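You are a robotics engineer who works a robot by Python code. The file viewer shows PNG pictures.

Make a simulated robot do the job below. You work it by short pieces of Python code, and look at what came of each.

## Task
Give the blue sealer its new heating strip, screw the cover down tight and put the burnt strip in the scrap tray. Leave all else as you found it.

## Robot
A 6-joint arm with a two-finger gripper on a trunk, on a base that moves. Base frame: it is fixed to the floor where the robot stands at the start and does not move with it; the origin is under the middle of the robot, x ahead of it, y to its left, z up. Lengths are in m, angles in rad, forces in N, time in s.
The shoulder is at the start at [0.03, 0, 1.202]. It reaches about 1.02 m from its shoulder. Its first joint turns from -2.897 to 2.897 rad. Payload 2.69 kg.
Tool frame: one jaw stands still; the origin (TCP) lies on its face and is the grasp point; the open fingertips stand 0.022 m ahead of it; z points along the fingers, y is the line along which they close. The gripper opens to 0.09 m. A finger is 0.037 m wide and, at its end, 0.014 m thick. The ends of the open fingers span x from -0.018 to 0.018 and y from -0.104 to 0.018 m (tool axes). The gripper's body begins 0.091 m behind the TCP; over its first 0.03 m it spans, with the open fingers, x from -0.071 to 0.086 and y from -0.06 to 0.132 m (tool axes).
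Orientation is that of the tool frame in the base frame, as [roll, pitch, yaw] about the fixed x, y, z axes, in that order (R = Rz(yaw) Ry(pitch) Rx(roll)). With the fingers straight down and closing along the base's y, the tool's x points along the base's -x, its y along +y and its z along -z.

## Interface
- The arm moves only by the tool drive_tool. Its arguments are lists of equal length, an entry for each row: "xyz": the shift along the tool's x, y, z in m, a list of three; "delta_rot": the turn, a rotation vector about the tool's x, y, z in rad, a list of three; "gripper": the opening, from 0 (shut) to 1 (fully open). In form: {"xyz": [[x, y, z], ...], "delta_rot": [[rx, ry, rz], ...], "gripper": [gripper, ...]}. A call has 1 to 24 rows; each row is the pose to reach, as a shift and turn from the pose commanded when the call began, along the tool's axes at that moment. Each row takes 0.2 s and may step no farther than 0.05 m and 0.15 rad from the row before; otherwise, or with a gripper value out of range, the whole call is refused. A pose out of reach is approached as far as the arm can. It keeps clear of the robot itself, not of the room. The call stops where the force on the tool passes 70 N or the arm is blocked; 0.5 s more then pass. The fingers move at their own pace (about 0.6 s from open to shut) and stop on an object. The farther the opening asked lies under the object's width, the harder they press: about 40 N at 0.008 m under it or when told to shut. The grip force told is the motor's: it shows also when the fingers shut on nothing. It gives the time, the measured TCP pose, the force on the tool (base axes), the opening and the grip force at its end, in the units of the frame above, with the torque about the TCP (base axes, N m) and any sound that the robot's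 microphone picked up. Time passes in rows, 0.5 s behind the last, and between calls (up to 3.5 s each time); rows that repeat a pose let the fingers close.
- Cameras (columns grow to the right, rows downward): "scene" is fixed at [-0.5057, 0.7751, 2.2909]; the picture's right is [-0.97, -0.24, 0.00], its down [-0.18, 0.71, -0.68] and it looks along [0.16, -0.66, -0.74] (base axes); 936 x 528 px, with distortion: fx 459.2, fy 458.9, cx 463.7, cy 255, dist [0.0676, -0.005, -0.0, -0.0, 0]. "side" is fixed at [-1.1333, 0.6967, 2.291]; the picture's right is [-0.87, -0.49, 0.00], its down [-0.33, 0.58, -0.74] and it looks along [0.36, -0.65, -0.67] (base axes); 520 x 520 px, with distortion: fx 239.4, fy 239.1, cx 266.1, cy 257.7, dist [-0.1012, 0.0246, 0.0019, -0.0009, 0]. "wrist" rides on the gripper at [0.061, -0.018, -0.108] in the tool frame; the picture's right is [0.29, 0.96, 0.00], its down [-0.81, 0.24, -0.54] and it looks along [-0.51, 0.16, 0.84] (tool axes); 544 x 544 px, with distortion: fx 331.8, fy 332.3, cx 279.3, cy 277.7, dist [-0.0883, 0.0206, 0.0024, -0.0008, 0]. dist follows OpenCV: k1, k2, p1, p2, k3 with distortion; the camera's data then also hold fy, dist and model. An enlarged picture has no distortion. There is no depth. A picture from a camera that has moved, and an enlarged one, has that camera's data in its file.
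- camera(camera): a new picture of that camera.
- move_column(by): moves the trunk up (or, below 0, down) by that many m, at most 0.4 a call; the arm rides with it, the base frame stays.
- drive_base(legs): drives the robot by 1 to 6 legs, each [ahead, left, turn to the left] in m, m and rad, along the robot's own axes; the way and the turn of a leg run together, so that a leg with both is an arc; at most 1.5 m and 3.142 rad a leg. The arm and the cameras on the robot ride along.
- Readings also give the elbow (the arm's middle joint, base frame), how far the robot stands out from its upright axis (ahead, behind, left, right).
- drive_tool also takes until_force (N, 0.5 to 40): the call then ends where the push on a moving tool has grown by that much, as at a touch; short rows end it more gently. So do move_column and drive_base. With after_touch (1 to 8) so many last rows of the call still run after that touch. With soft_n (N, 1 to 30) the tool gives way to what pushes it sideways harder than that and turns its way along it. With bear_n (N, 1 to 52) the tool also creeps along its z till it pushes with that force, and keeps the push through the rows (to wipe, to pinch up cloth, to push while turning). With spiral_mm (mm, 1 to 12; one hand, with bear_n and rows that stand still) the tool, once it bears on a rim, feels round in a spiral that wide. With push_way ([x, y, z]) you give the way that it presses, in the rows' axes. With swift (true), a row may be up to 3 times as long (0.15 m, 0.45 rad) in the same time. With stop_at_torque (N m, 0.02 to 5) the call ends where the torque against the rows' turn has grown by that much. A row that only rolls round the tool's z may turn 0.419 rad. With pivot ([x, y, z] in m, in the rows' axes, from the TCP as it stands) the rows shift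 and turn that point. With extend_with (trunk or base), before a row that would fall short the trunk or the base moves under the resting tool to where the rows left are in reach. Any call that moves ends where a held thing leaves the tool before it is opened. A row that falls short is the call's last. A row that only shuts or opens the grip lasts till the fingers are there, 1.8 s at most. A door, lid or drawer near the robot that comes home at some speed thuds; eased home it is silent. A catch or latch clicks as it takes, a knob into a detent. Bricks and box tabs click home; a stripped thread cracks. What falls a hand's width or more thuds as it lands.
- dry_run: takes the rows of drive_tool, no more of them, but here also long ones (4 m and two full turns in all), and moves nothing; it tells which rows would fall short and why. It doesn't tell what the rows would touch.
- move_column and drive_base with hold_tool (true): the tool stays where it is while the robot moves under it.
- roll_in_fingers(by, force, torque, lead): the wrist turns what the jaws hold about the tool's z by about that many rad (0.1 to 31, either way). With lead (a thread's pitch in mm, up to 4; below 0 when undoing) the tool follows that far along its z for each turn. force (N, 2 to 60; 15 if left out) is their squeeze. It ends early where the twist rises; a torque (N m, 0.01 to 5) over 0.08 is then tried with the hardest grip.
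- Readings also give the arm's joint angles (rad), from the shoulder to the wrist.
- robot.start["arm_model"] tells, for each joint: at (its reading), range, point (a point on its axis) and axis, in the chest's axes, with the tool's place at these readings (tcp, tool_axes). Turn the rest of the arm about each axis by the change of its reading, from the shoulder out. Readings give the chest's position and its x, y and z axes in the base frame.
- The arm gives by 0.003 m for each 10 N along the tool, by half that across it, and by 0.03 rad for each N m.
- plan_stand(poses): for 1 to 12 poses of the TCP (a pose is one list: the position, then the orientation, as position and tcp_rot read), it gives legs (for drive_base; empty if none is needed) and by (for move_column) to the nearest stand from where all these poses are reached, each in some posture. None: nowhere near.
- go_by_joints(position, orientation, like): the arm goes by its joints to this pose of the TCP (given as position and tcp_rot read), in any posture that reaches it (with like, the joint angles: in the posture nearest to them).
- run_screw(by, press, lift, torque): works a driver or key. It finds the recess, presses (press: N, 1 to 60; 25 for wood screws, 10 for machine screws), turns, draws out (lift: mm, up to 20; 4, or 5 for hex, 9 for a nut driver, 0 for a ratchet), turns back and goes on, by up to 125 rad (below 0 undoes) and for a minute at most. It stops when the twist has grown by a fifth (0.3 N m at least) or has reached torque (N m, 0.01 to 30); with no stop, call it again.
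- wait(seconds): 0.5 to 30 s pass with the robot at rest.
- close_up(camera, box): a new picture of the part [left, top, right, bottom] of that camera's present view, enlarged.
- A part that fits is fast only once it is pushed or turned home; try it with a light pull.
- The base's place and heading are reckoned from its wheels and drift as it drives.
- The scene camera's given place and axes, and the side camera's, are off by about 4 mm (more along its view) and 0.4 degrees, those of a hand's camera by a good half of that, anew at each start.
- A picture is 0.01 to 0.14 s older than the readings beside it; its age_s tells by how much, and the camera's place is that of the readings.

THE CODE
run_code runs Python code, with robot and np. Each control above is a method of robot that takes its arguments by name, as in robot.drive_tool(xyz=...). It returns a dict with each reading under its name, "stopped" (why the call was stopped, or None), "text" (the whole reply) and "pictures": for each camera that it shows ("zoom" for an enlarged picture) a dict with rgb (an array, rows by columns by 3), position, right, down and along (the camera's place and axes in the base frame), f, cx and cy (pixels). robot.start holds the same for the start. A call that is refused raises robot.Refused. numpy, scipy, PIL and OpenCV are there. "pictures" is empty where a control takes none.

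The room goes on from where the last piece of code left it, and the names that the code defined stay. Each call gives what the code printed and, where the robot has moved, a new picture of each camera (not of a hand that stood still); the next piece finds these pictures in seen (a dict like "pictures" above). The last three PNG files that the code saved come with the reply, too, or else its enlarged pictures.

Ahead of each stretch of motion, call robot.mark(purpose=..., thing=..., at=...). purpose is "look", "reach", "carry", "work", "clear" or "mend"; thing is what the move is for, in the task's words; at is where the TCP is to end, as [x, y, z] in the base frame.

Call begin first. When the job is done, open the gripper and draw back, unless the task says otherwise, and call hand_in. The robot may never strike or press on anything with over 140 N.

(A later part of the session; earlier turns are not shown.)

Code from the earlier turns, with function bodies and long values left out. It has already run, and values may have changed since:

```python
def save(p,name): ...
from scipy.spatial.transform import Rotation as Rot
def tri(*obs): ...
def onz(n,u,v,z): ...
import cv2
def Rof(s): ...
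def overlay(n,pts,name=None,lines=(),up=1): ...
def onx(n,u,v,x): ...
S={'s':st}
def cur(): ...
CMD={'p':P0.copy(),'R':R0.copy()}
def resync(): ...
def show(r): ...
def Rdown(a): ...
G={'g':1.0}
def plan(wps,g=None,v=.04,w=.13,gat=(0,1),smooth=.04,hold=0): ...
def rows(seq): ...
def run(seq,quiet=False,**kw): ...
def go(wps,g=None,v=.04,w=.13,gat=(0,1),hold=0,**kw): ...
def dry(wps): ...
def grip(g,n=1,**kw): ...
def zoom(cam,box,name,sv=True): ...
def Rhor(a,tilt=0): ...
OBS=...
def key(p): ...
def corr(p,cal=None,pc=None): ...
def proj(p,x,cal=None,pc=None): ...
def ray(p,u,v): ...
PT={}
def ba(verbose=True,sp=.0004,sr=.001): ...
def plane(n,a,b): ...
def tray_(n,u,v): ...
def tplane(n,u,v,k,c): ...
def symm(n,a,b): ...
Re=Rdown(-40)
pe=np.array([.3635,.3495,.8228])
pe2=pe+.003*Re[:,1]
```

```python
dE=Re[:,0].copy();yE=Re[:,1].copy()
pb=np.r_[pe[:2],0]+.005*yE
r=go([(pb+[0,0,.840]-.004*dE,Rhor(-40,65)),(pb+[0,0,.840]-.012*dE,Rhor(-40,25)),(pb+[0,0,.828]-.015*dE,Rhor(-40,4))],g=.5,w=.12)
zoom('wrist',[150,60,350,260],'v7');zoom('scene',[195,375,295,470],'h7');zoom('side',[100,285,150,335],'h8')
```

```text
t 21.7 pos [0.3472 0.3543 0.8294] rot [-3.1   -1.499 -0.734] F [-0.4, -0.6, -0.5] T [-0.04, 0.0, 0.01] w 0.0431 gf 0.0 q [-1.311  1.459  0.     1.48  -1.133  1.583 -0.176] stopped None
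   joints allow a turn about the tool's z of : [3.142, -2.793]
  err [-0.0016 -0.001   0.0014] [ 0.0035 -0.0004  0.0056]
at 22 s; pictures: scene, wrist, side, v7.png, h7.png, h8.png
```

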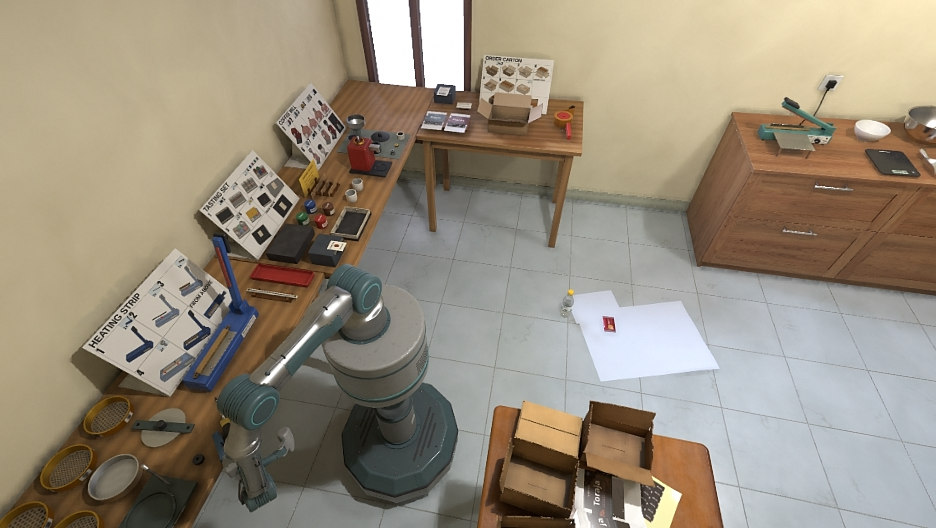

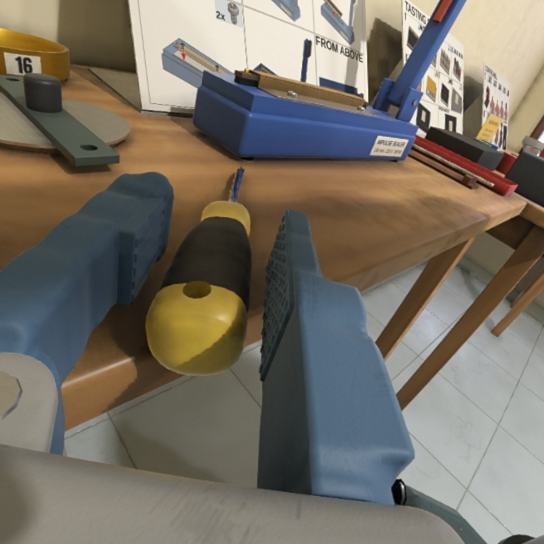

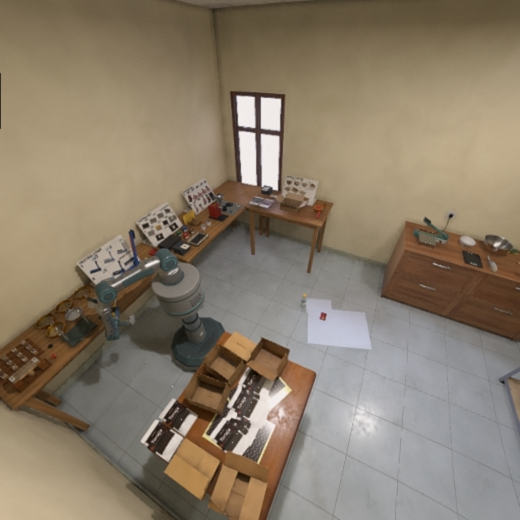

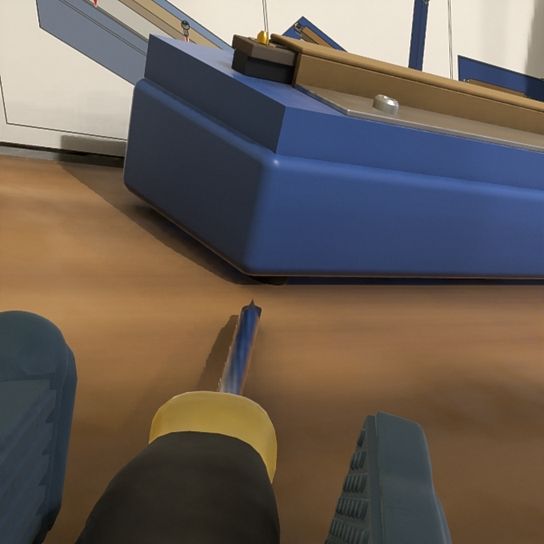

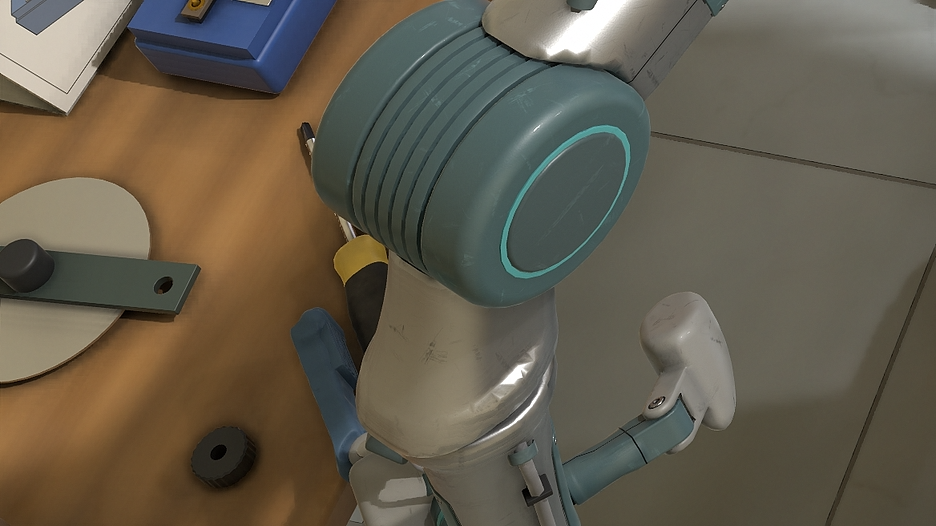

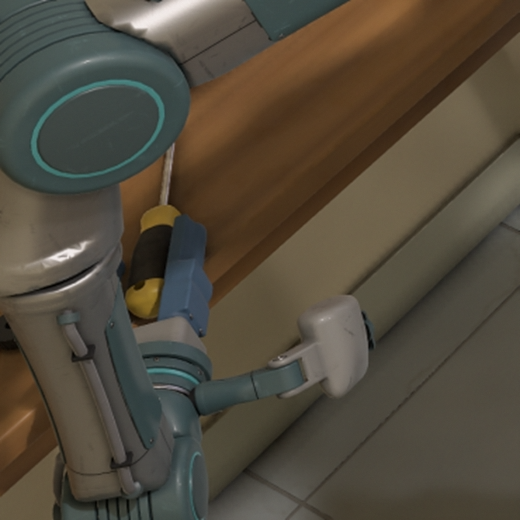

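```python
zoom('wrist',[222,45,308,131],'v7a');zoom('wrist',[315,60,415,160],'v7b');zoom('wrist',[30,90,150,210],'v7c');zoom('wrist',[120,180,320,380],'v7d',sv=False)
for n in ('v7a','v7b','v7c'): overlay(n,[PT[k] for k in PT],up=2)
```

```text
at 22 s; pictures: v7a_o.png, v7b_o.png, v7c_o.png
```

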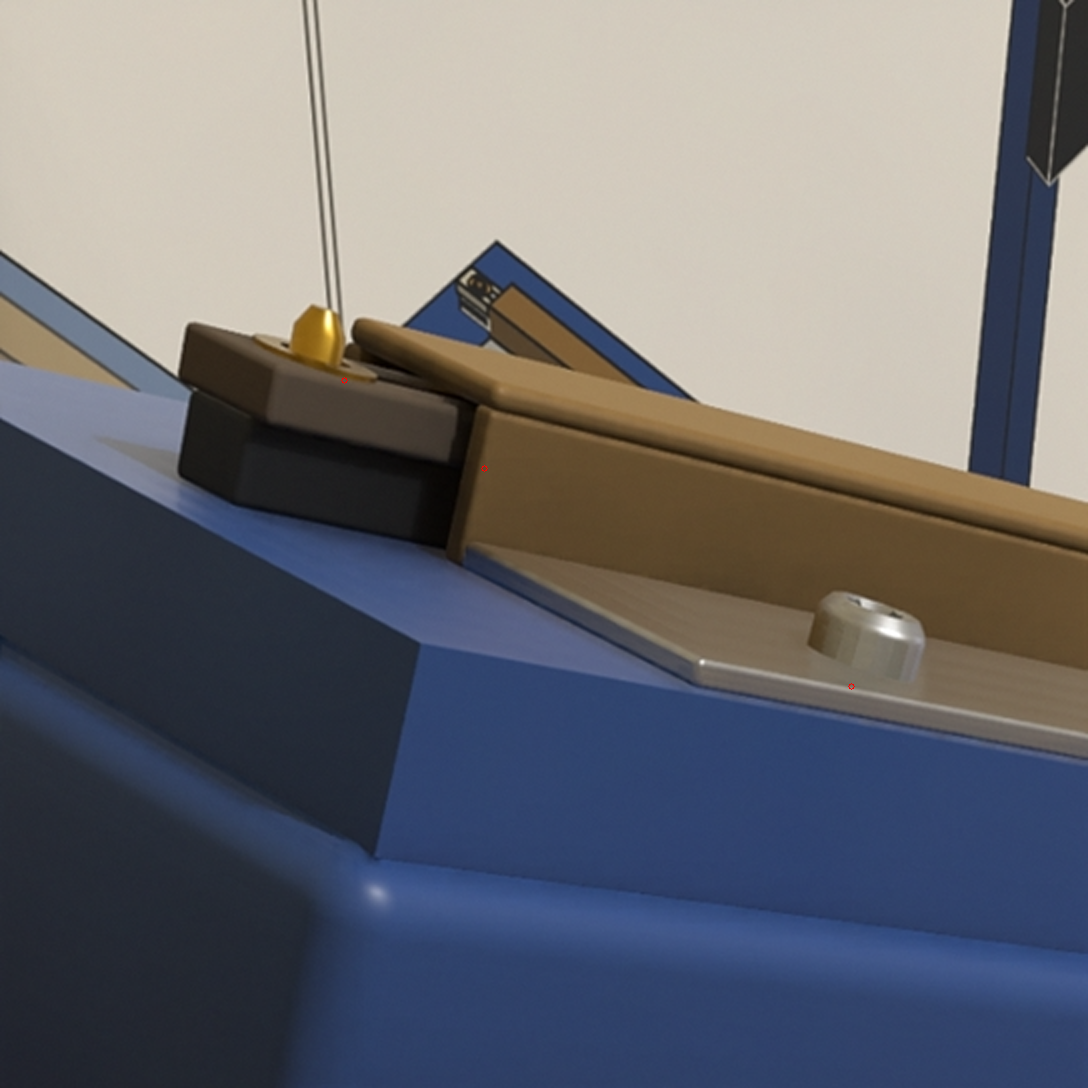

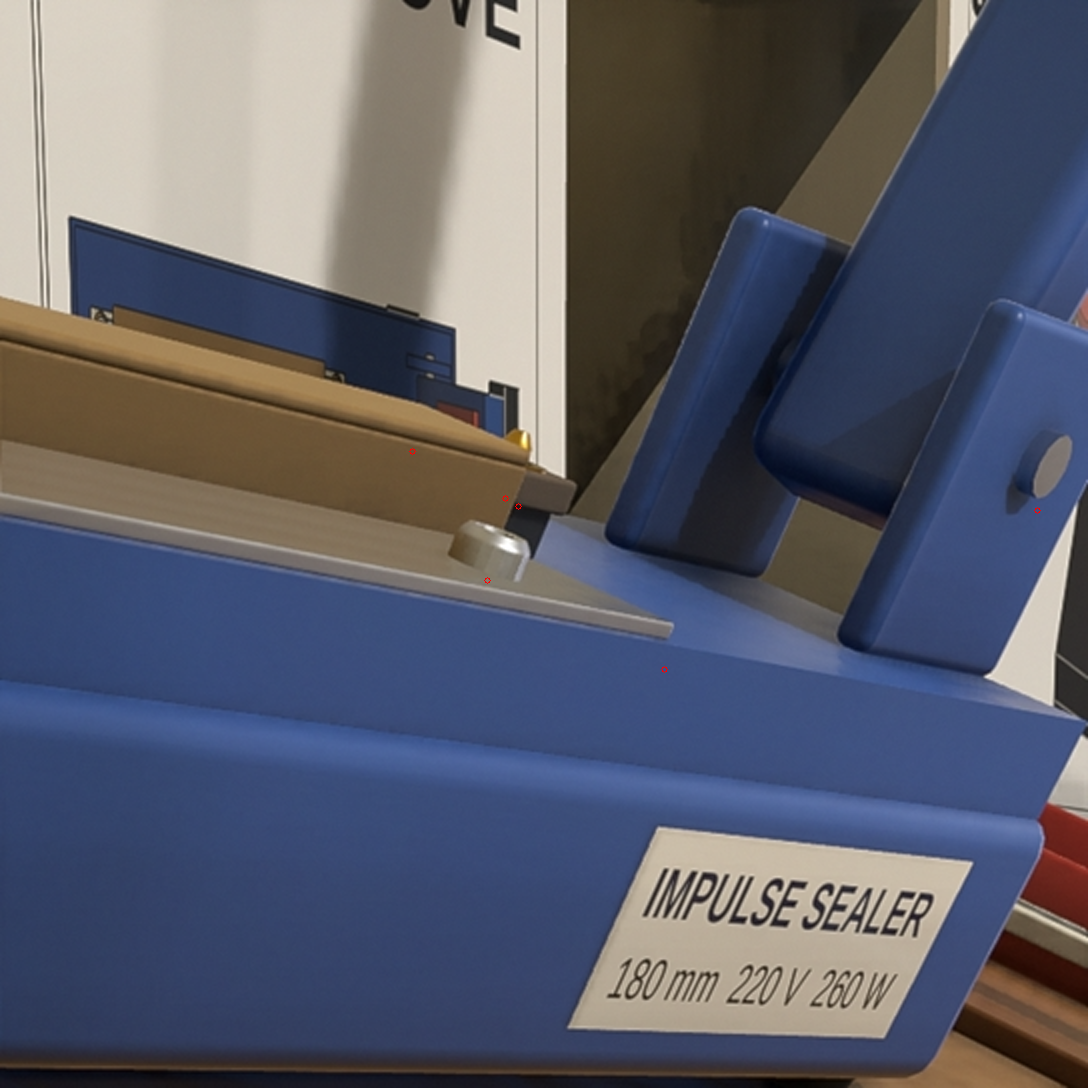

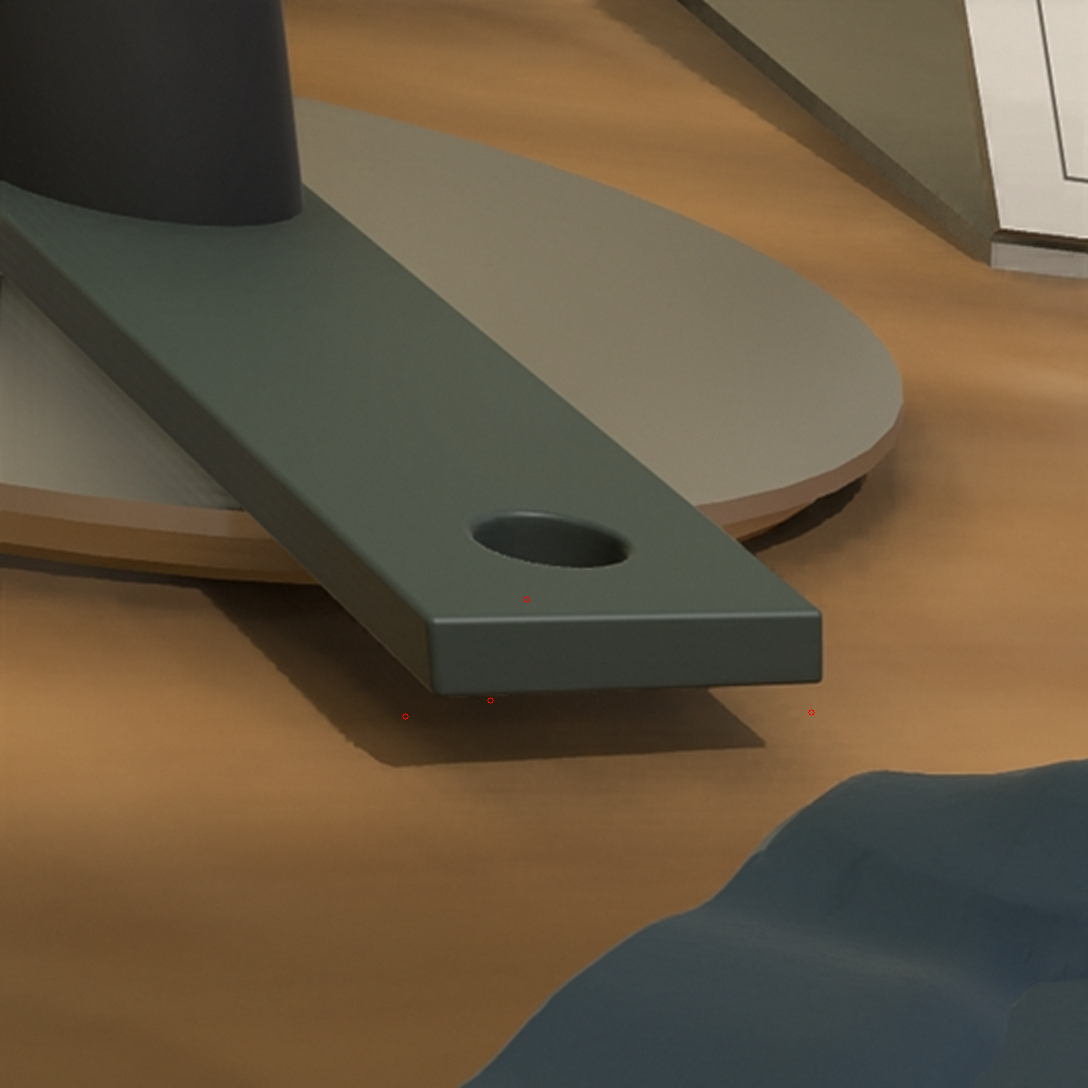

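```python
def add(k,n,u,v,up=1):
    OBS.setdefault(k,[]);OBS[k]=[o for o in OBS[k] if o[0]!=n]+[(n,(u+.5)/up-.5,(v+.5)/up-.5)]
add('sB','v7a',871,604,2);add('hBf','v7a',492,388,2);add('hBb','v7a',357,319,2)
add('sA','v7b',494,531,2);add('c1','v7b',672,624,2);add('hAf','v7b',531,452,2);add('hinge','v7b',1053,467,2)
add('gh','v7c',550,540,2)
OBS.pop('gc1');OBS.pop('gc2');PT.pop('gc1');PT.pop('gc2')
add('c2','v7a',702,662,2);add('c2','s1',428,396);add('c2','h1',510,396)
add('top','v7a',420,645,2);add('top','s1',403,448)
add('l1','v7b',657,827,2);add('l1','v1a',134,54);add('l1','w1',393,287);add('l1','s1',629,127)
add('l2','v7b',973,862,2);add('l2','w1',247,265);add('l2','s1',707,1)
OBS['knob']=[o for o in OBS['knob'] if o[0]!='v1']
ba()
print('tip',tri(('v7',252,300),('h7',304,123)),onz('v7',252,300,.8025))
print('neck',onz('v6',278,238,.811))
for n in ('v7d',): overlay(n,[],up=1)
```

```text
sA [0.5393 0.0808 0.8648] sd [0.0008 0.0006 0.0008] res [2.1, 0.5, 0.3, 1.6, 1.1, 0.5]
sB [0.5319 0.2006 0.8649] sd [0.0008 0.0004 0.0007] res [1.6, 0.4, 1.4, 0.8, 0.1, 0.7]
c1 [0.5299 0.0527 0.8609] sd [0.0008 0.0007 0.0008] res [0.5, 1.4, 0.1, 0.5, 0.5]
hAf [0.5582 0.0544 0.8713] sd [0.0008 0.0007 0.0008] res [0.5, 0.4, 1.6, 1.0]
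hAb [0.5762 0.0557 0.8719] sd [0.0009 0.0007 0.0009] res [0.9, 0.7, 2.0]
hBf [0.5473 0.2295 0.871 ] sd [0.0008 0.0004 0.0007] res [1.3, 2.6, 2.0]
hBb [0.5655 0.2305 0.8714] sd [0.0008 0.0004 0.0008] res [0.8, 1.9, 1.5]
tip [0.4623 0.2104 0.8063] sd [0.001  0.0005 0.0015] res [0.5, 0.1, 0.5, 0.8]
gh [0.5024 0.3829 0.815 ] sd [0.0009 0.0005 0.0008] res [0.6, 0.8, 1.1, 0.5]
eN [ 0.433  -0.1705  0.8213] sd [0.001  0.0009 0.0012] res [0.9, 1.2]
hinge [ 0.5465 -0.044   0.8871] sd [0.0009 0.0008 0.0009] res [1.2, 0.1, 1.1, 0.6]
pA [0.568  0.0443 0.8703] sd [0.001  0.0009 0.001 ] res [0.6, 0.6]
knob [0.4127 0.4587 0.8156] sd [0.0007 0.0007 0.0009] res [0.3, 0.3, 0.7]
gp [0.5082 0.5264 0.819 ] sd [0.0008 0.0009 0.001 ] res [0.9, 0.4]
hole [0.4414 0.3991 0.8338] sd [0.0006 0.0006 0.0009] res [1.0, 2.1, 0.7]
c2 [0.5191 0.2273 0.8606] sd [0.001  0.0007 0.0007] res [0.2, 0.6, 1.3]
top [0.5148 0.2558 0.8588] sd [0.0011 0.0007 0.0007] res [0.0, 0.0]
l1 [0.5246 0.0452 0.8391] sd [0.0008 0.0007 0.0008] res [0.5, 0.3, 1.4, 0.8]
l2 [ 0.5301 -0.0447  0.839 ] sd [0.0009 0.0009 0.0009] res [0.5, 0.9, 1.6]
{'scene': array([ 0.0006, -0.0012, -0.0005,  0.0075, -0.0029,  0.0003]), 'side': array([ 0.0003,  0.0008, -0.0001, -0.0042,  0.0019, -0.0033]), 'wrist': array([ 0.0018,  0.0007, -0.0044, -0.0022,  0.0018,  0.0038])} sd wrist [0.0007 0.0007 0.0009 0.0018 0.0016 0.0014] cost 23.565098001814796
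[ 0.2381 -0.4095  1.0211] [-0.      0.0001  0.      0.     -0.0001  0.0003]
[0.3472 0.3543 0.8294] [-0.0001 -0.0001  0.      0.0003 -0.     -0.0001]
[0.4319 0.3437 0.8946] [ 0.0001 -0.     -0.0001 -0.0001  0.      0.0001]
[0.4394 0.2121 0.9685] [ 0.      0.      0.      0.0002  0.0001 -0.0003]
tip (array([0.4875, 0.2724, 0.8085]), [0.0006, 0.0006]) [0.502  0.262  0.8025]
neck [0.4075 0.3351 0.811 ]
at 22 s; pictures: v7d_o.png
```

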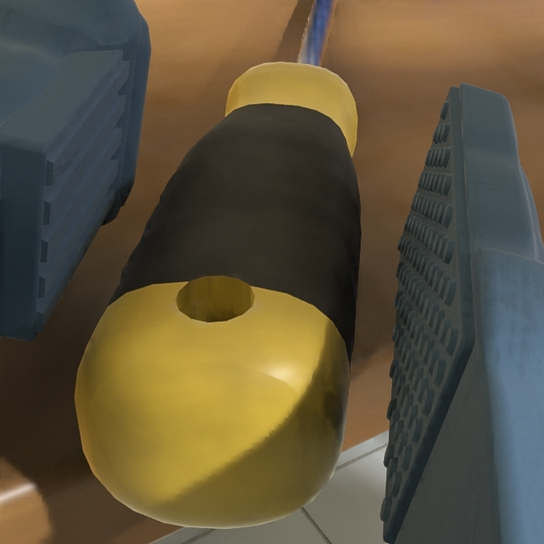

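```python
h,e=tri(('v7d',215,299),('h5',434,297));print(h,e)
pl=[plane('v6',(323,0),(279,236)),plane('v7',(251,310),(232,388)),plane('h7',(306,130),(352,235)),plane('h8',(170,150),(164,203))]
print(np.array([n for n,c in pl]))
tip=tri(('v7',252,300),('h7',304,123))[0]
p,R=cur();print('tip tool',R.T@(tip-p),'hole tool',R.T@(h-p))
print('fixed pad rear',symm('g4',(445/2,622/2),(298/2,985/2)),'front',symm('g4',(420/2,157/2),(326/2,440/2)))
print('moving pad rear',symm('v2c',(338,287),(333,450)),'front',symm('v2c',(403,205),(400,345)))
for pl in ([plane('v2',(299,0),(264.5,143)),plane('v1c',(60,212.5),(250,244)),plane('s5',(568,86),(482,241))],[plane('v2a',(333,70),(256,402)),plane('v1c',(270,248.5),(452,280)),plane('s5',(474,259),(385,425))]):
  for y in (.21,.31,.41):
    A=np.array([[n[0],n[2]] for n,c in pl]);b=np.array([c-n[1]*y for n,c in pl]);s=np.linalg.lstsq(A,b,rcond=None)[0];print(y,s,A@s-b)
a,b=onz('v6',323,0,.811),onz('v6',279,236,.8135);print(a,b,np.degrees(np.arctan2(*(a-b)[1::-1])),R.T@(a-p),R.T@(b-p))
```

```text
[0.34   0.3921 0.8338] [0.0003, 0.0003]
[[0.6075 0.7929 0.0479]
 [0.6155 0.7879 0.0177]
 [0.6119 0.7772 0.1467]
 [0.5724 0.7006 0.426 ]]
tip tool [-0.0094 -0.0265  0.1613] hole tool [ 0.0022 -0.0246 -0.0299]
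fixed pad rear (array([ 0.015 ,  0.001 , -0.0437]), array([ 0.0002, -0.    ])) front (array([0.0153, 0.0011, 0.0234]), array([ 0.0002, -0.    ]))
moving pad rear (array([ 0.013 , -0.044 , -0.0299]), array([-0.0005, -0.0002])) front (array([ 0.0129, -0.0452,  0.    ]), array([-0.0018, -0.0004]))
0.21 [0.4621 0.8083] [ 0.0002 -0.0006  0.0003]
0.31 [0.4497 0.8141] [-0.0005  0.0012 -0.0007]
0.41 [0.4374 0.8199] [-0.0013  0.0029 -0.0017]
0.21 [0.4624 0.8086] [-0.      0.0001 -0.    ]
0.31 [0.4495 0.814 ] [-0.0002  0.0005 -0.0003]
0.41 [0.4367 0.8194] [-0.0004  0.0009 -0.0005]
[0.4399 0.3101 0.811 ] [0.408  0.3344 0.8135] -37.28664919209303 [-0.0113 -0.0251  0.1006] [-0.0117 -0.0234  0.0605]
at 22 s; pictures: none, as the robot has not moved
```

```python
p,R=cur();ax0=p+R@np.array([-.012,-.0208,0]);print(ax0)
Rh=Rhor(-38.0,3.4);ph=ax0+.0185*Rh[:,1];ph[2]=.8195
r=go([(ph,Rh)],v=.002,until_force=3)
zoom('wrist',[120,120,360,360],'v8')
```

```text
[0.3598 0.3709 0.8175]
t 23.3 pos [0.3473 0.3535 0.8204] rot [-3.053 -1.517 -0.748] F [-0.2, 0.7, -0.6] T [0.04, 0.03, 0.02] w 0.0431 gf 0.0 q [-1.318  1.485  0.     1.475 -1.161  1.588 -0.159] stopped None
   joints allow a turn about the tool's z of : [3.142, -2.793]
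  err [-0.0012 -0.0028  0.0009] [ 0.0002 -0.0075  0.0037]
at 23 s; pictures: scene, wrist, side, v8.png
```

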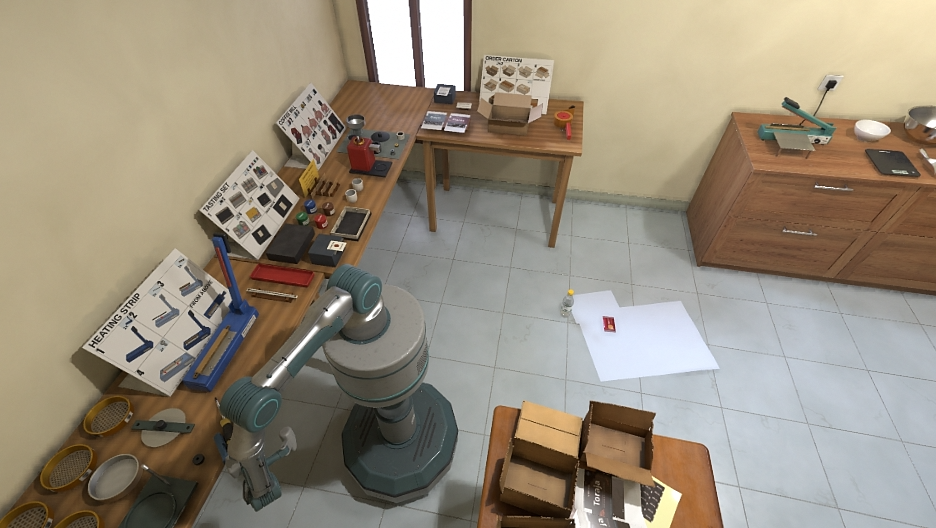

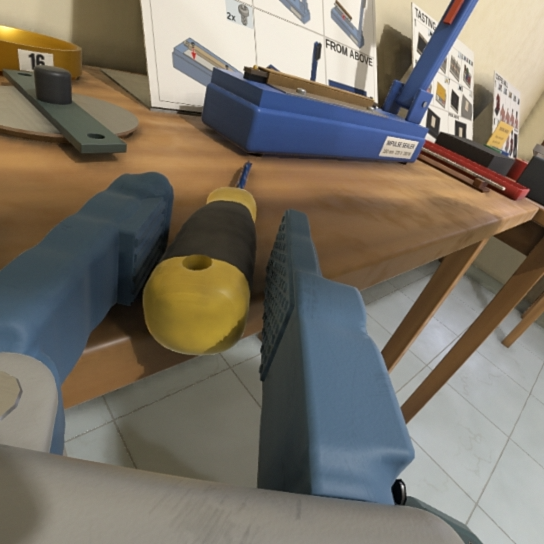

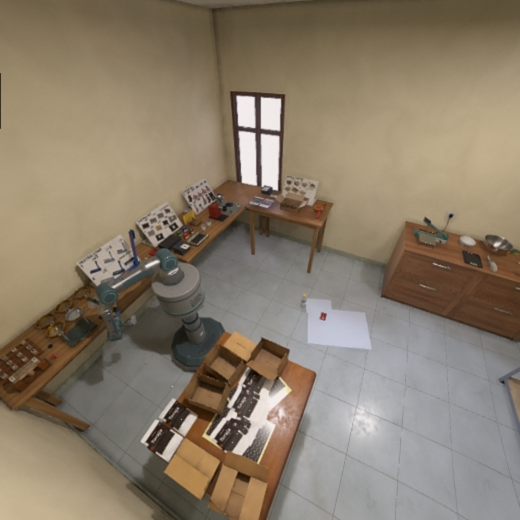

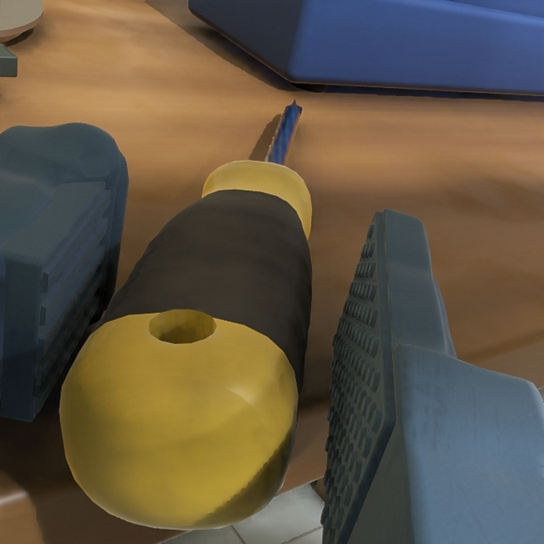

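```python
pc_=CMD['p']-.0042*Rh[:,1]+np.array([0,0,-.0007])
r=run([((CMD['p']+pc_)/2,Rh,.45),(pc_,Rh,.41),(pc_,Rh,0),(pc_,Rh,0)])
EDGE1=(cur()[0].copy(),cur()[1].copy())
robot.mark(purpose='carry',thing='screwdriver',at=[.53,.2,1.035])
r=go([(CMD['p']+np.array([0,0,.05]),Rhor(-38,6))],v=.02)
zoom('wrist',[120,120,360,360],'v9');zoom('side',[100,275,150,325],'h9');zoom('wrist',[215,130,305,220],'v9a')
```

```text
t 25.0 pos [0.3502 0.3576 0.8197] rot [-3.1   -1.515 -0.7  ] F [0.1, 0.6, -0.4] T [0.0, 0.01, -0.01] w 0.0319 gf 39.7 q [-1.314  1.491  0.     1.457 -1.164  1.592 -0.173] stopped None
   mean force : [-0.21, 0.0, 0.14]
   joints allow a turn about the tool's z of : [3.142, -2.793]
  err [-0.0008 -0.002   0.0009] [-0.0004 -0.0043  0.0047]
t 26.2 pos [0.3497 0.3591 0.8695] rot [-3.115 -1.469 -0.685] F [1.2, -0.2, -1.3] T [0.03, 0.04, 0.03] w 0.0319 gf 39.7 q [-1.314  1.344  0.     1.597 -1.157  1.55  -0.18 ] stopped None
   joints allow a turn about the tool's z of : [3.142, -2.793]
  err [-0.0013 -0.0005  0.0007] [ 0.0003 -0.004   0.0047]
at 26 s; pictures: scene, wrist, side, v9.png, h9.png, v9a.png
```

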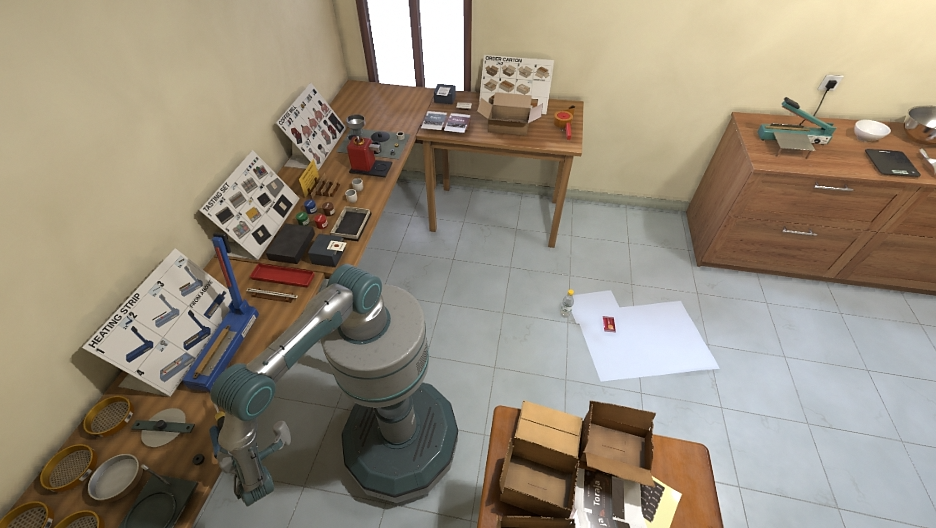

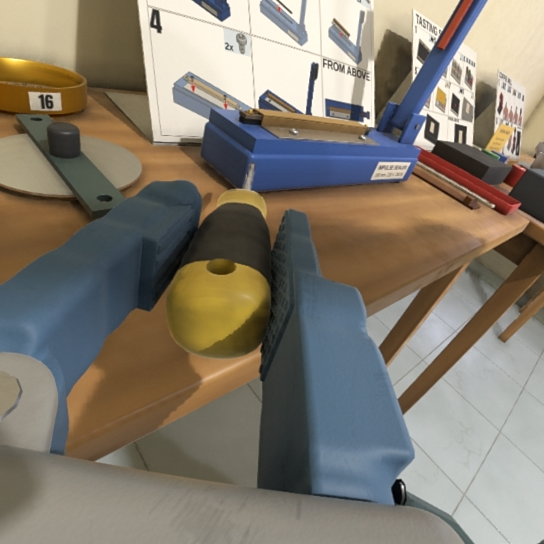

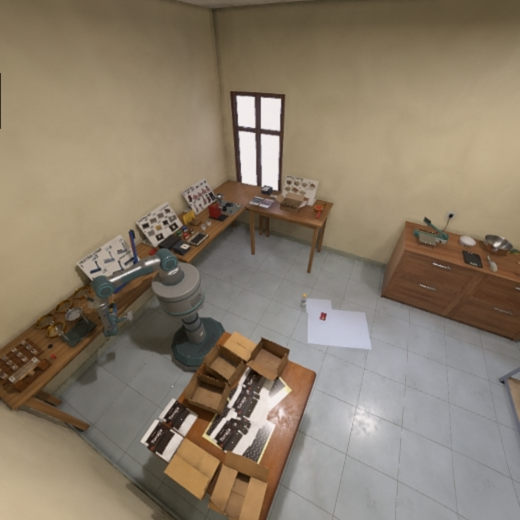

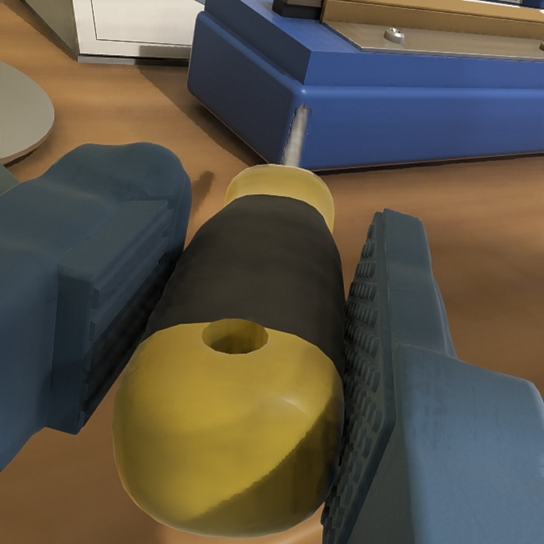

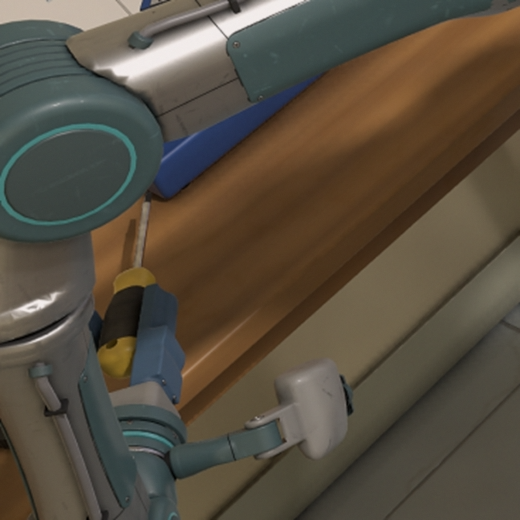

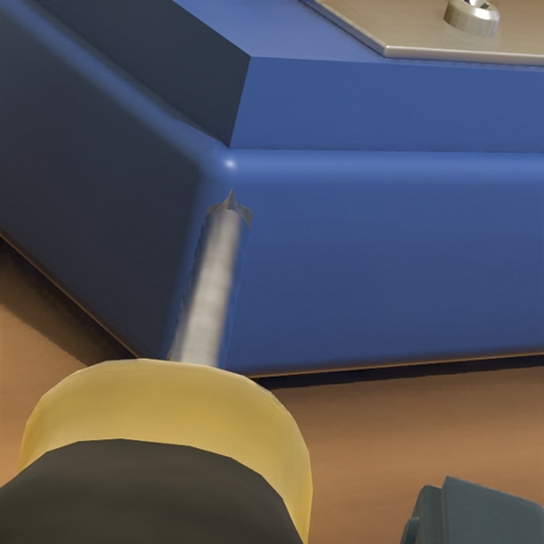

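```python
print('tip from table',EDGE1[1].T@(tip-EDGE1[0]),'from pic',tplane('v9a',231,200,2,.159),tplane('v9a',228,216,2,.150),tplane('v9a',196,362,2,.08))
TIP=np.array([-.002,-.017,.160])
def Rz(a): return Rot.from_rotvec([0,0,np.radians(a)]).as_matrix()
RB=Rdown(-160)
pB=PT['sB']+[0,0,.014]-RB@TIP
seq=plan([((.385,.335,.98),Rhor(-38,30)@Rz(25)),(pB+[-.02,.02,.03],Rot.from_matrix(RB).as_matrix()),(pB,RB)],v=.035,w=.13)
for p,R,g in seq: print(p,p+R@TIP,p+R@np.array([-.05,.16,-.13]))
dry([((.385,.335,.98),Rhor(-38,30)@Rz(25)),(pB+[-.02,.02,.03],RB),(pB,RB)])
```

```text
tip from table [-0.0022 -0.0166  0.1611] from pic [-0.0036 -0.017   0.159 ] [-0.0035 -0.0169  0.15  ] [-0.0006 -0.0162  0.08  ]
[0.3552 0.3566 0.8825] [0.4895 0.2715 0.8576] [0.1499 0.3185 0.8453]
[0.3618 0.3518 0.9041] [0.4932 0.2668 0.8668] [0.155  0.3243 0.8658]
[0.369  0.3466 0.9276] [0.4974 0.2632 0.878 ] [0.161  0.3298 0.8895]
[0.3762 0.3414 0.9511] [0.5014 0.2612 0.8896] [0.1673 0.3352 0.9146]
[0.3834 0.336  0.9723] [0.5055 0.2606 0.8995] [0.174  0.3402 0.9387]
[0.3911 0.3299 0.9839] [0.5062 0.2512 0.9035] [0.1827 0.3545 0.9528]
[0.399  0.3234 0.9904] [0.5055 0.24   0.9033] [0.1941 0.3711 0.9631]
[0.4069 0.3168 0.9963] [0.5044 0.2302 0.9021] [0.2079 0.3868 0.9746]
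[0.4148 0.3102 1.0022] [0.503  0.2218 0.9007] [0.2239 0.4014 0.9877]
[0.4228 0.3036 1.0081] [0.5015 0.215  0.8994] [0.2419 0.4144 1.0023]
[0.4307 0.2971 1.014 ] [0.5    0.2097 0.8981] [0.2619 0.4255 1.0183]
[0.4386 0.2905 1.0199] [0.4986 0.2058 0.897 ] [0.2836 0.4345 1.0356]
[0.4465 0.2839 1.0258] [0.4976 0.2035 0.8962] [0.3069 0.4411 1.0539]
[0.4544 0.2773 1.0317] [0.4971 0.2025 0.8958] [0.3314 0.4451 1.073 ]
[0.4623 0.2708 1.0376] [0.4971 0.2028 0.896 ] [0.3569 0.4463 1.0928]
[0.4702 0.2642 1.0435] [0.4979 0.2043 0.8968] [0.383  0.4446 1.113 ]
[0.4782 0.2576 1.0494] [0.4995 0.2068 0.8983] [0.4097 0.44   1.1334]
[0.4861 0.251  1.0554] [0.502  0.2102 0.9005] [0.4364 0.4323 1.1537]
[0.494  0.2444 1.0613] [0.5056 0.2144 0.9036] [0.4629 0.4216 1.1737]
[0.5029 0.2367 1.0635] [0.5113 0.218  0.9039] [0.4899 0.4068 1.1896]
[0.515  0.2251 1.0519] [0.5227 0.2098 0.8919] [0.5072 0.3926 1.1819]
[0.5243 0.2159 1.0389] [0.5319 0.2006 0.8789] [0.5165 0.3834 1.1689]
every row is in reach
at 26 s; pictures: scene, wrist, side
```

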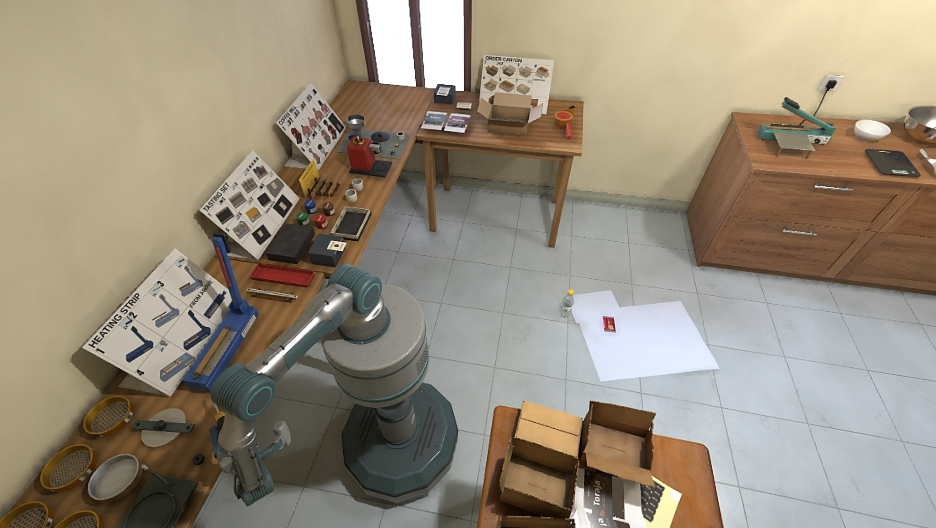

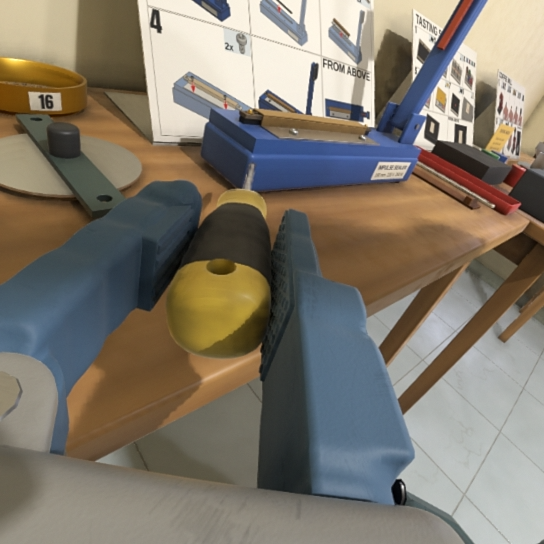

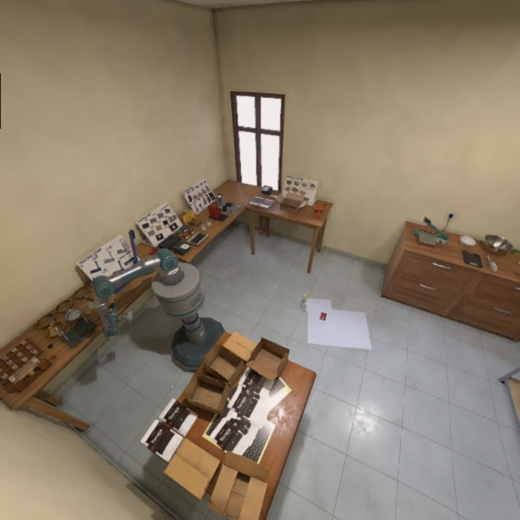

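```python
TIP=np.array([-.0038,-.017,.160])
pB=PT['sB']+[0,0,.009]-RB@TIP
robot.mark(purpose='carry',thing='screwdriver',at=pB.tolist())
r=go([((.383,.337,.985),Rhor(-38,30)@Rz(25)),(pB+[-.015,.015,.03],RB),(pB,RB)],v=.035,w=.13)
def czoom(cam,X,name,half=None,sv=True):
    p=robot.camera(camera=cam)['pictures'][cam];p['cam']=cam;p['tcp']=cur()
    o,A=corr(p);q=A.T@(np.array(X)-o)
    uv=cv2.projectPoints(q[None],np.zeros(3),np.zeros(3),np.array([[p['f'],0,p['cx']],[0,p['fy'],p['cy']],[0,0,1.]]),np.array(p['dist']))[0].ravel()
    half=half or {'wrist':40,'scene':22,'side':15}[cam]
    H,W=p['rgb'].shape[:2];uv=np.clip(uv,half,[W-half,H-half])
    return zoom(cam,[uv[0]-half,uv[1]-half,uv[0]+half,uv[1]+half],name,sv)
def tipw(): p,R=cur();return p+R@TIP
def look3(X,tag,pts=()):
    for c in ('wrist','scene','side'):
        czoom(c,X,tag+c[:2],sv=False);overlay(tag+c[:2],pts,up=1)
print(tipw(),tipw()-PT['sB'])
look3(PT['sB'],'t1',[tipw(),PT['sB']])
```

```text
t 31.1 pos [0.5225 0.2135 1.0345] rot [-3.141  0.004 -2.793] F [-0.9, -0.6, -0.7] T [0.02, 0.0, 0.01] w 0.0319 gf 40.3 q [-0.41   0.562  0.     1.838  0.     0.735  0.061] stopped None
   joints allow a turn about the tool's z of : [2.967, -2.967]
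  err [-0.0001 -0.0018  0.0006] [ 0.0008 -0.004  -0.0005]
[0.5325 0.1989 0.8745] [ 0.0006 -0.0017  0.0096]
at 31 s; pictures: scene, wrist, side, t1wr_o.png, t1sc_o.png, t1si_o.png
```

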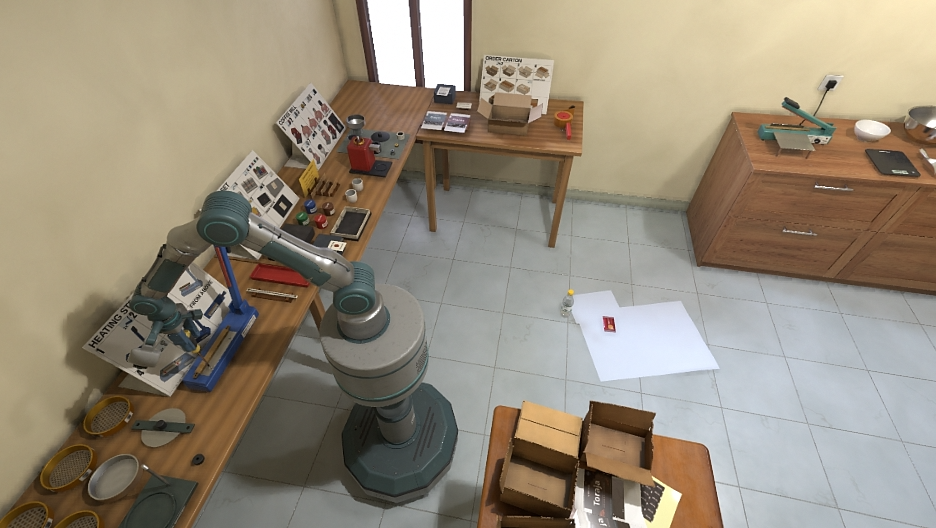

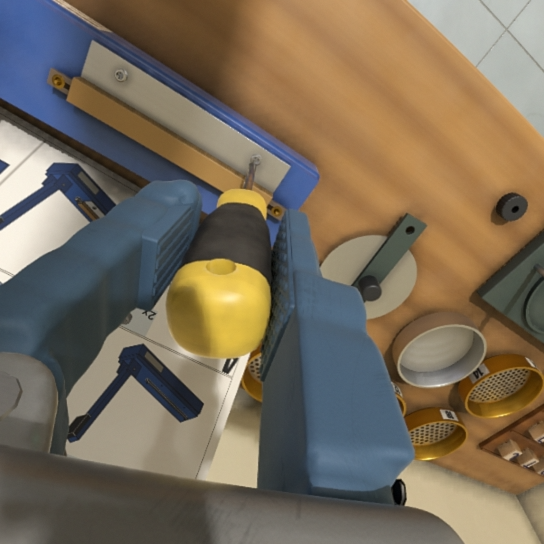

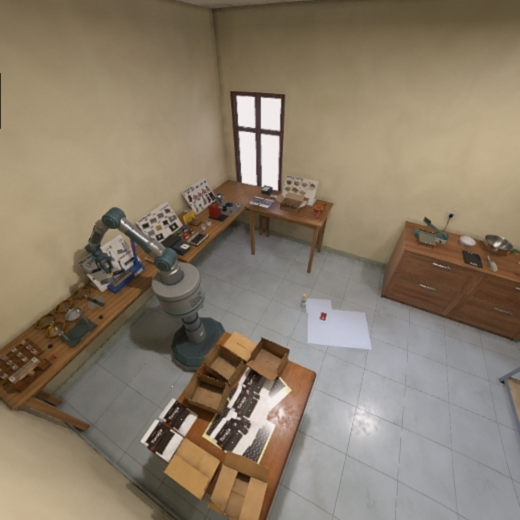

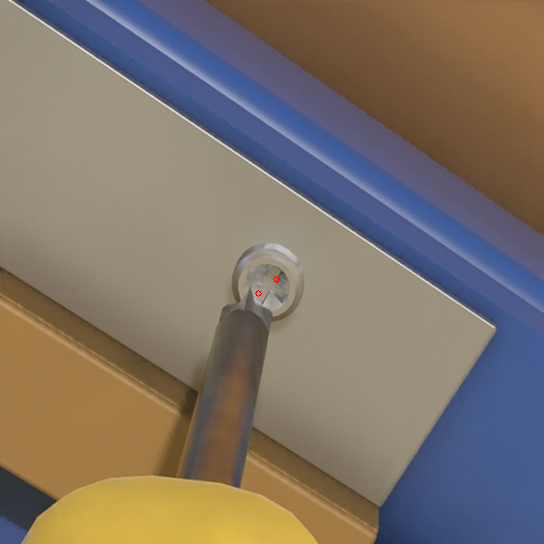

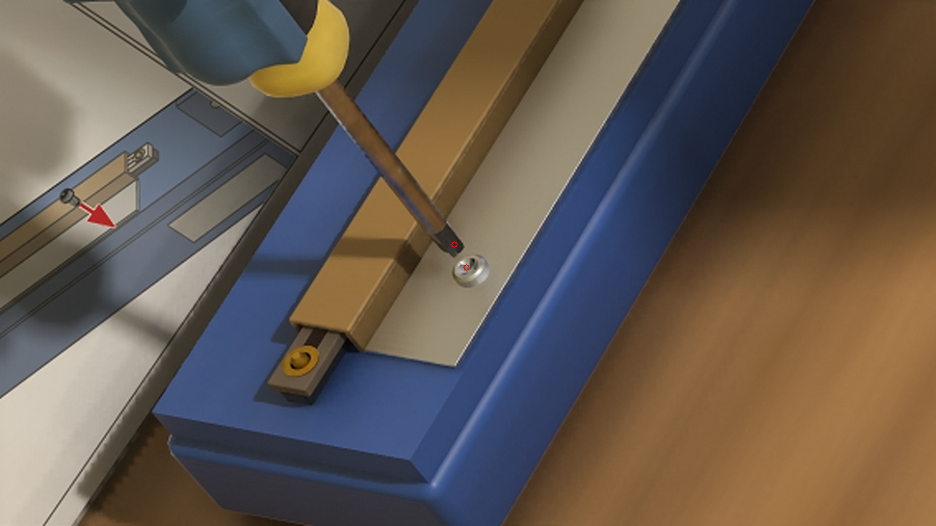

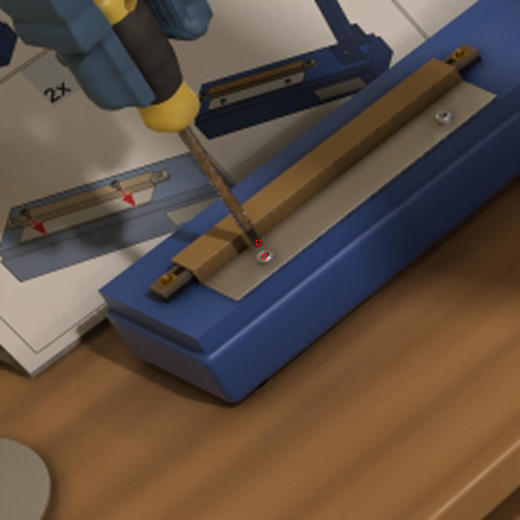

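```python
t_,e=tri(('t1wr',256,298),('t1sc',457,254),('t1si',256,246));s_,e2=tri(('t1wr',268,286),('t1sc',468,266),('t1si',264,256))
print(t_,e,s_,e2,t_-s_);p,R=cur();print(R.T@(t_-p))
zoom('wrist',[40,30,135,125],'t1a');czoom('scene',PT['sA']+[.015,-.01,0],'t1b');zoom('wrist',[380,150,540,310],'t1c')
```

```text
[0.5337 0.1999 0.8709] [0.0005, 0.001, 0.001] [0.5331 0.2001 0.8635] [0.0005, 0.0006, 0.0001] [ 0.0007 -0.0002  0.0074]
[-0.0053 -0.0165  0.1636]
at 31 s; pictures: t1a.png, t1b.png, t1c.png
```

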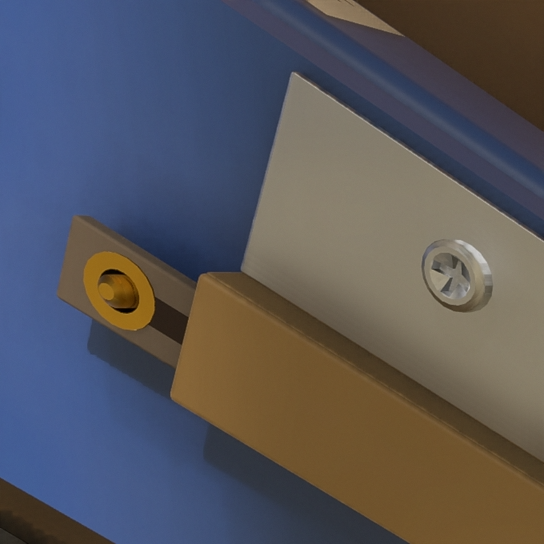

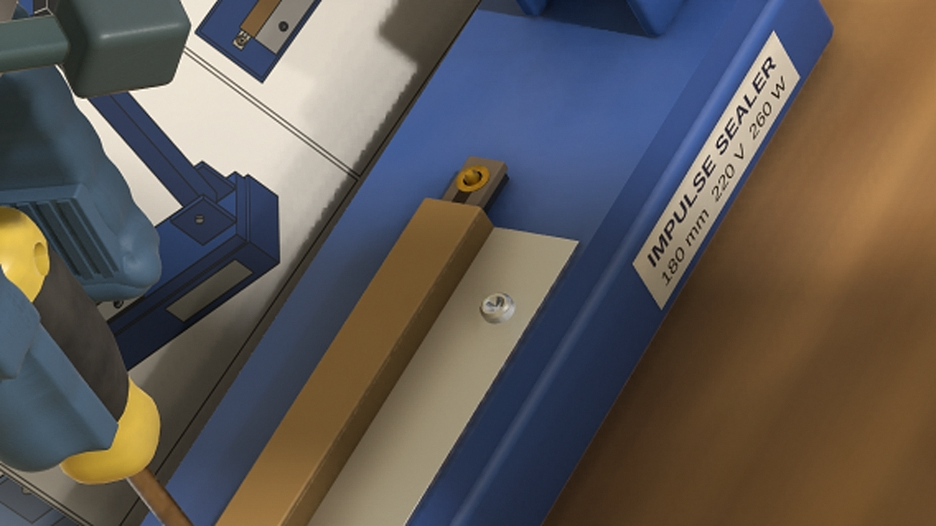

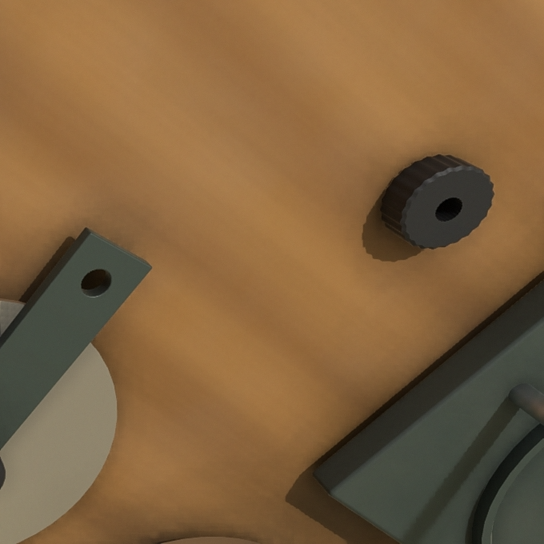

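```python
add('sB','t1wr',268,286);add('sB','t1sc',468,266);add('c2','t1wr',495,327);add('c2','t1sc',456,366);add('hBf','t1sc',348,332);add('hBb','t1sc',290,321)
add('sA','t1a',450,275);add('c1','t1a',293,72);add('hAf','t1a',201,273);add('hAb','t1a',170,398);add('pA','t1a',119,291)
add('sA','t1b',495,304);add('c1','t1b',578,240);add('pA','t1b',472,179);add('l1','t1b',632,262);add('l2','t1b',773,32)
add('gh','t1c',96,283);add('knob','t1c',448.5,209);add('gp','t1c',328,495)
TIP=np.array([-.0045,-.0168,.163])
robot.mark(purpose='work',thing='cover screw (undo)',at=cur()[0].tolist())
r=robot.run_screw(by=-25,press=10,lift=4);S['s']=r;print(r['text']);resync();G['g']=0
print(tipw()-PT['sB'])
look3(PT['sB'],'t2',[tipw(),PT['sB']])
```

```text
clock: 93.5
position: [0.5314, 0.1995, 1.0327]
tcp_rot: [3.045, -0.024, -0.746]
ft_force: [-0.8, -0.4, -0.5]
torque: [-0.03, 0.03, -0.01]
gripper_width: 0.0319
grip_force: 40.2
joint angles: [-0.405, 0.609, 0.0, 1.756, -0.08, 0.855, -1.932]
elbow: [0.2725, 0.1035, 1.5097]
trunk travel left (down, up): [-0.27, 0.27]
robot x, y, heading: [-0.0035, 0.0012, -0.006]
stands out: [0.619, 0.27, 0.277, 0.27]
chest position: [0.0032, 0.0021, 1.2007]
chest axes: [[1.0, 0.0, -0.003], [0.0, 1.0, -0.0011], [0.003, 0.0011, 1.0]]
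turned: -13.998
[-0.0003 -0.      0.0039]
at 94 s; pictures: scene, wrist, side, t2wr_o.png, t2sc_o.png, t2si_o.png
```

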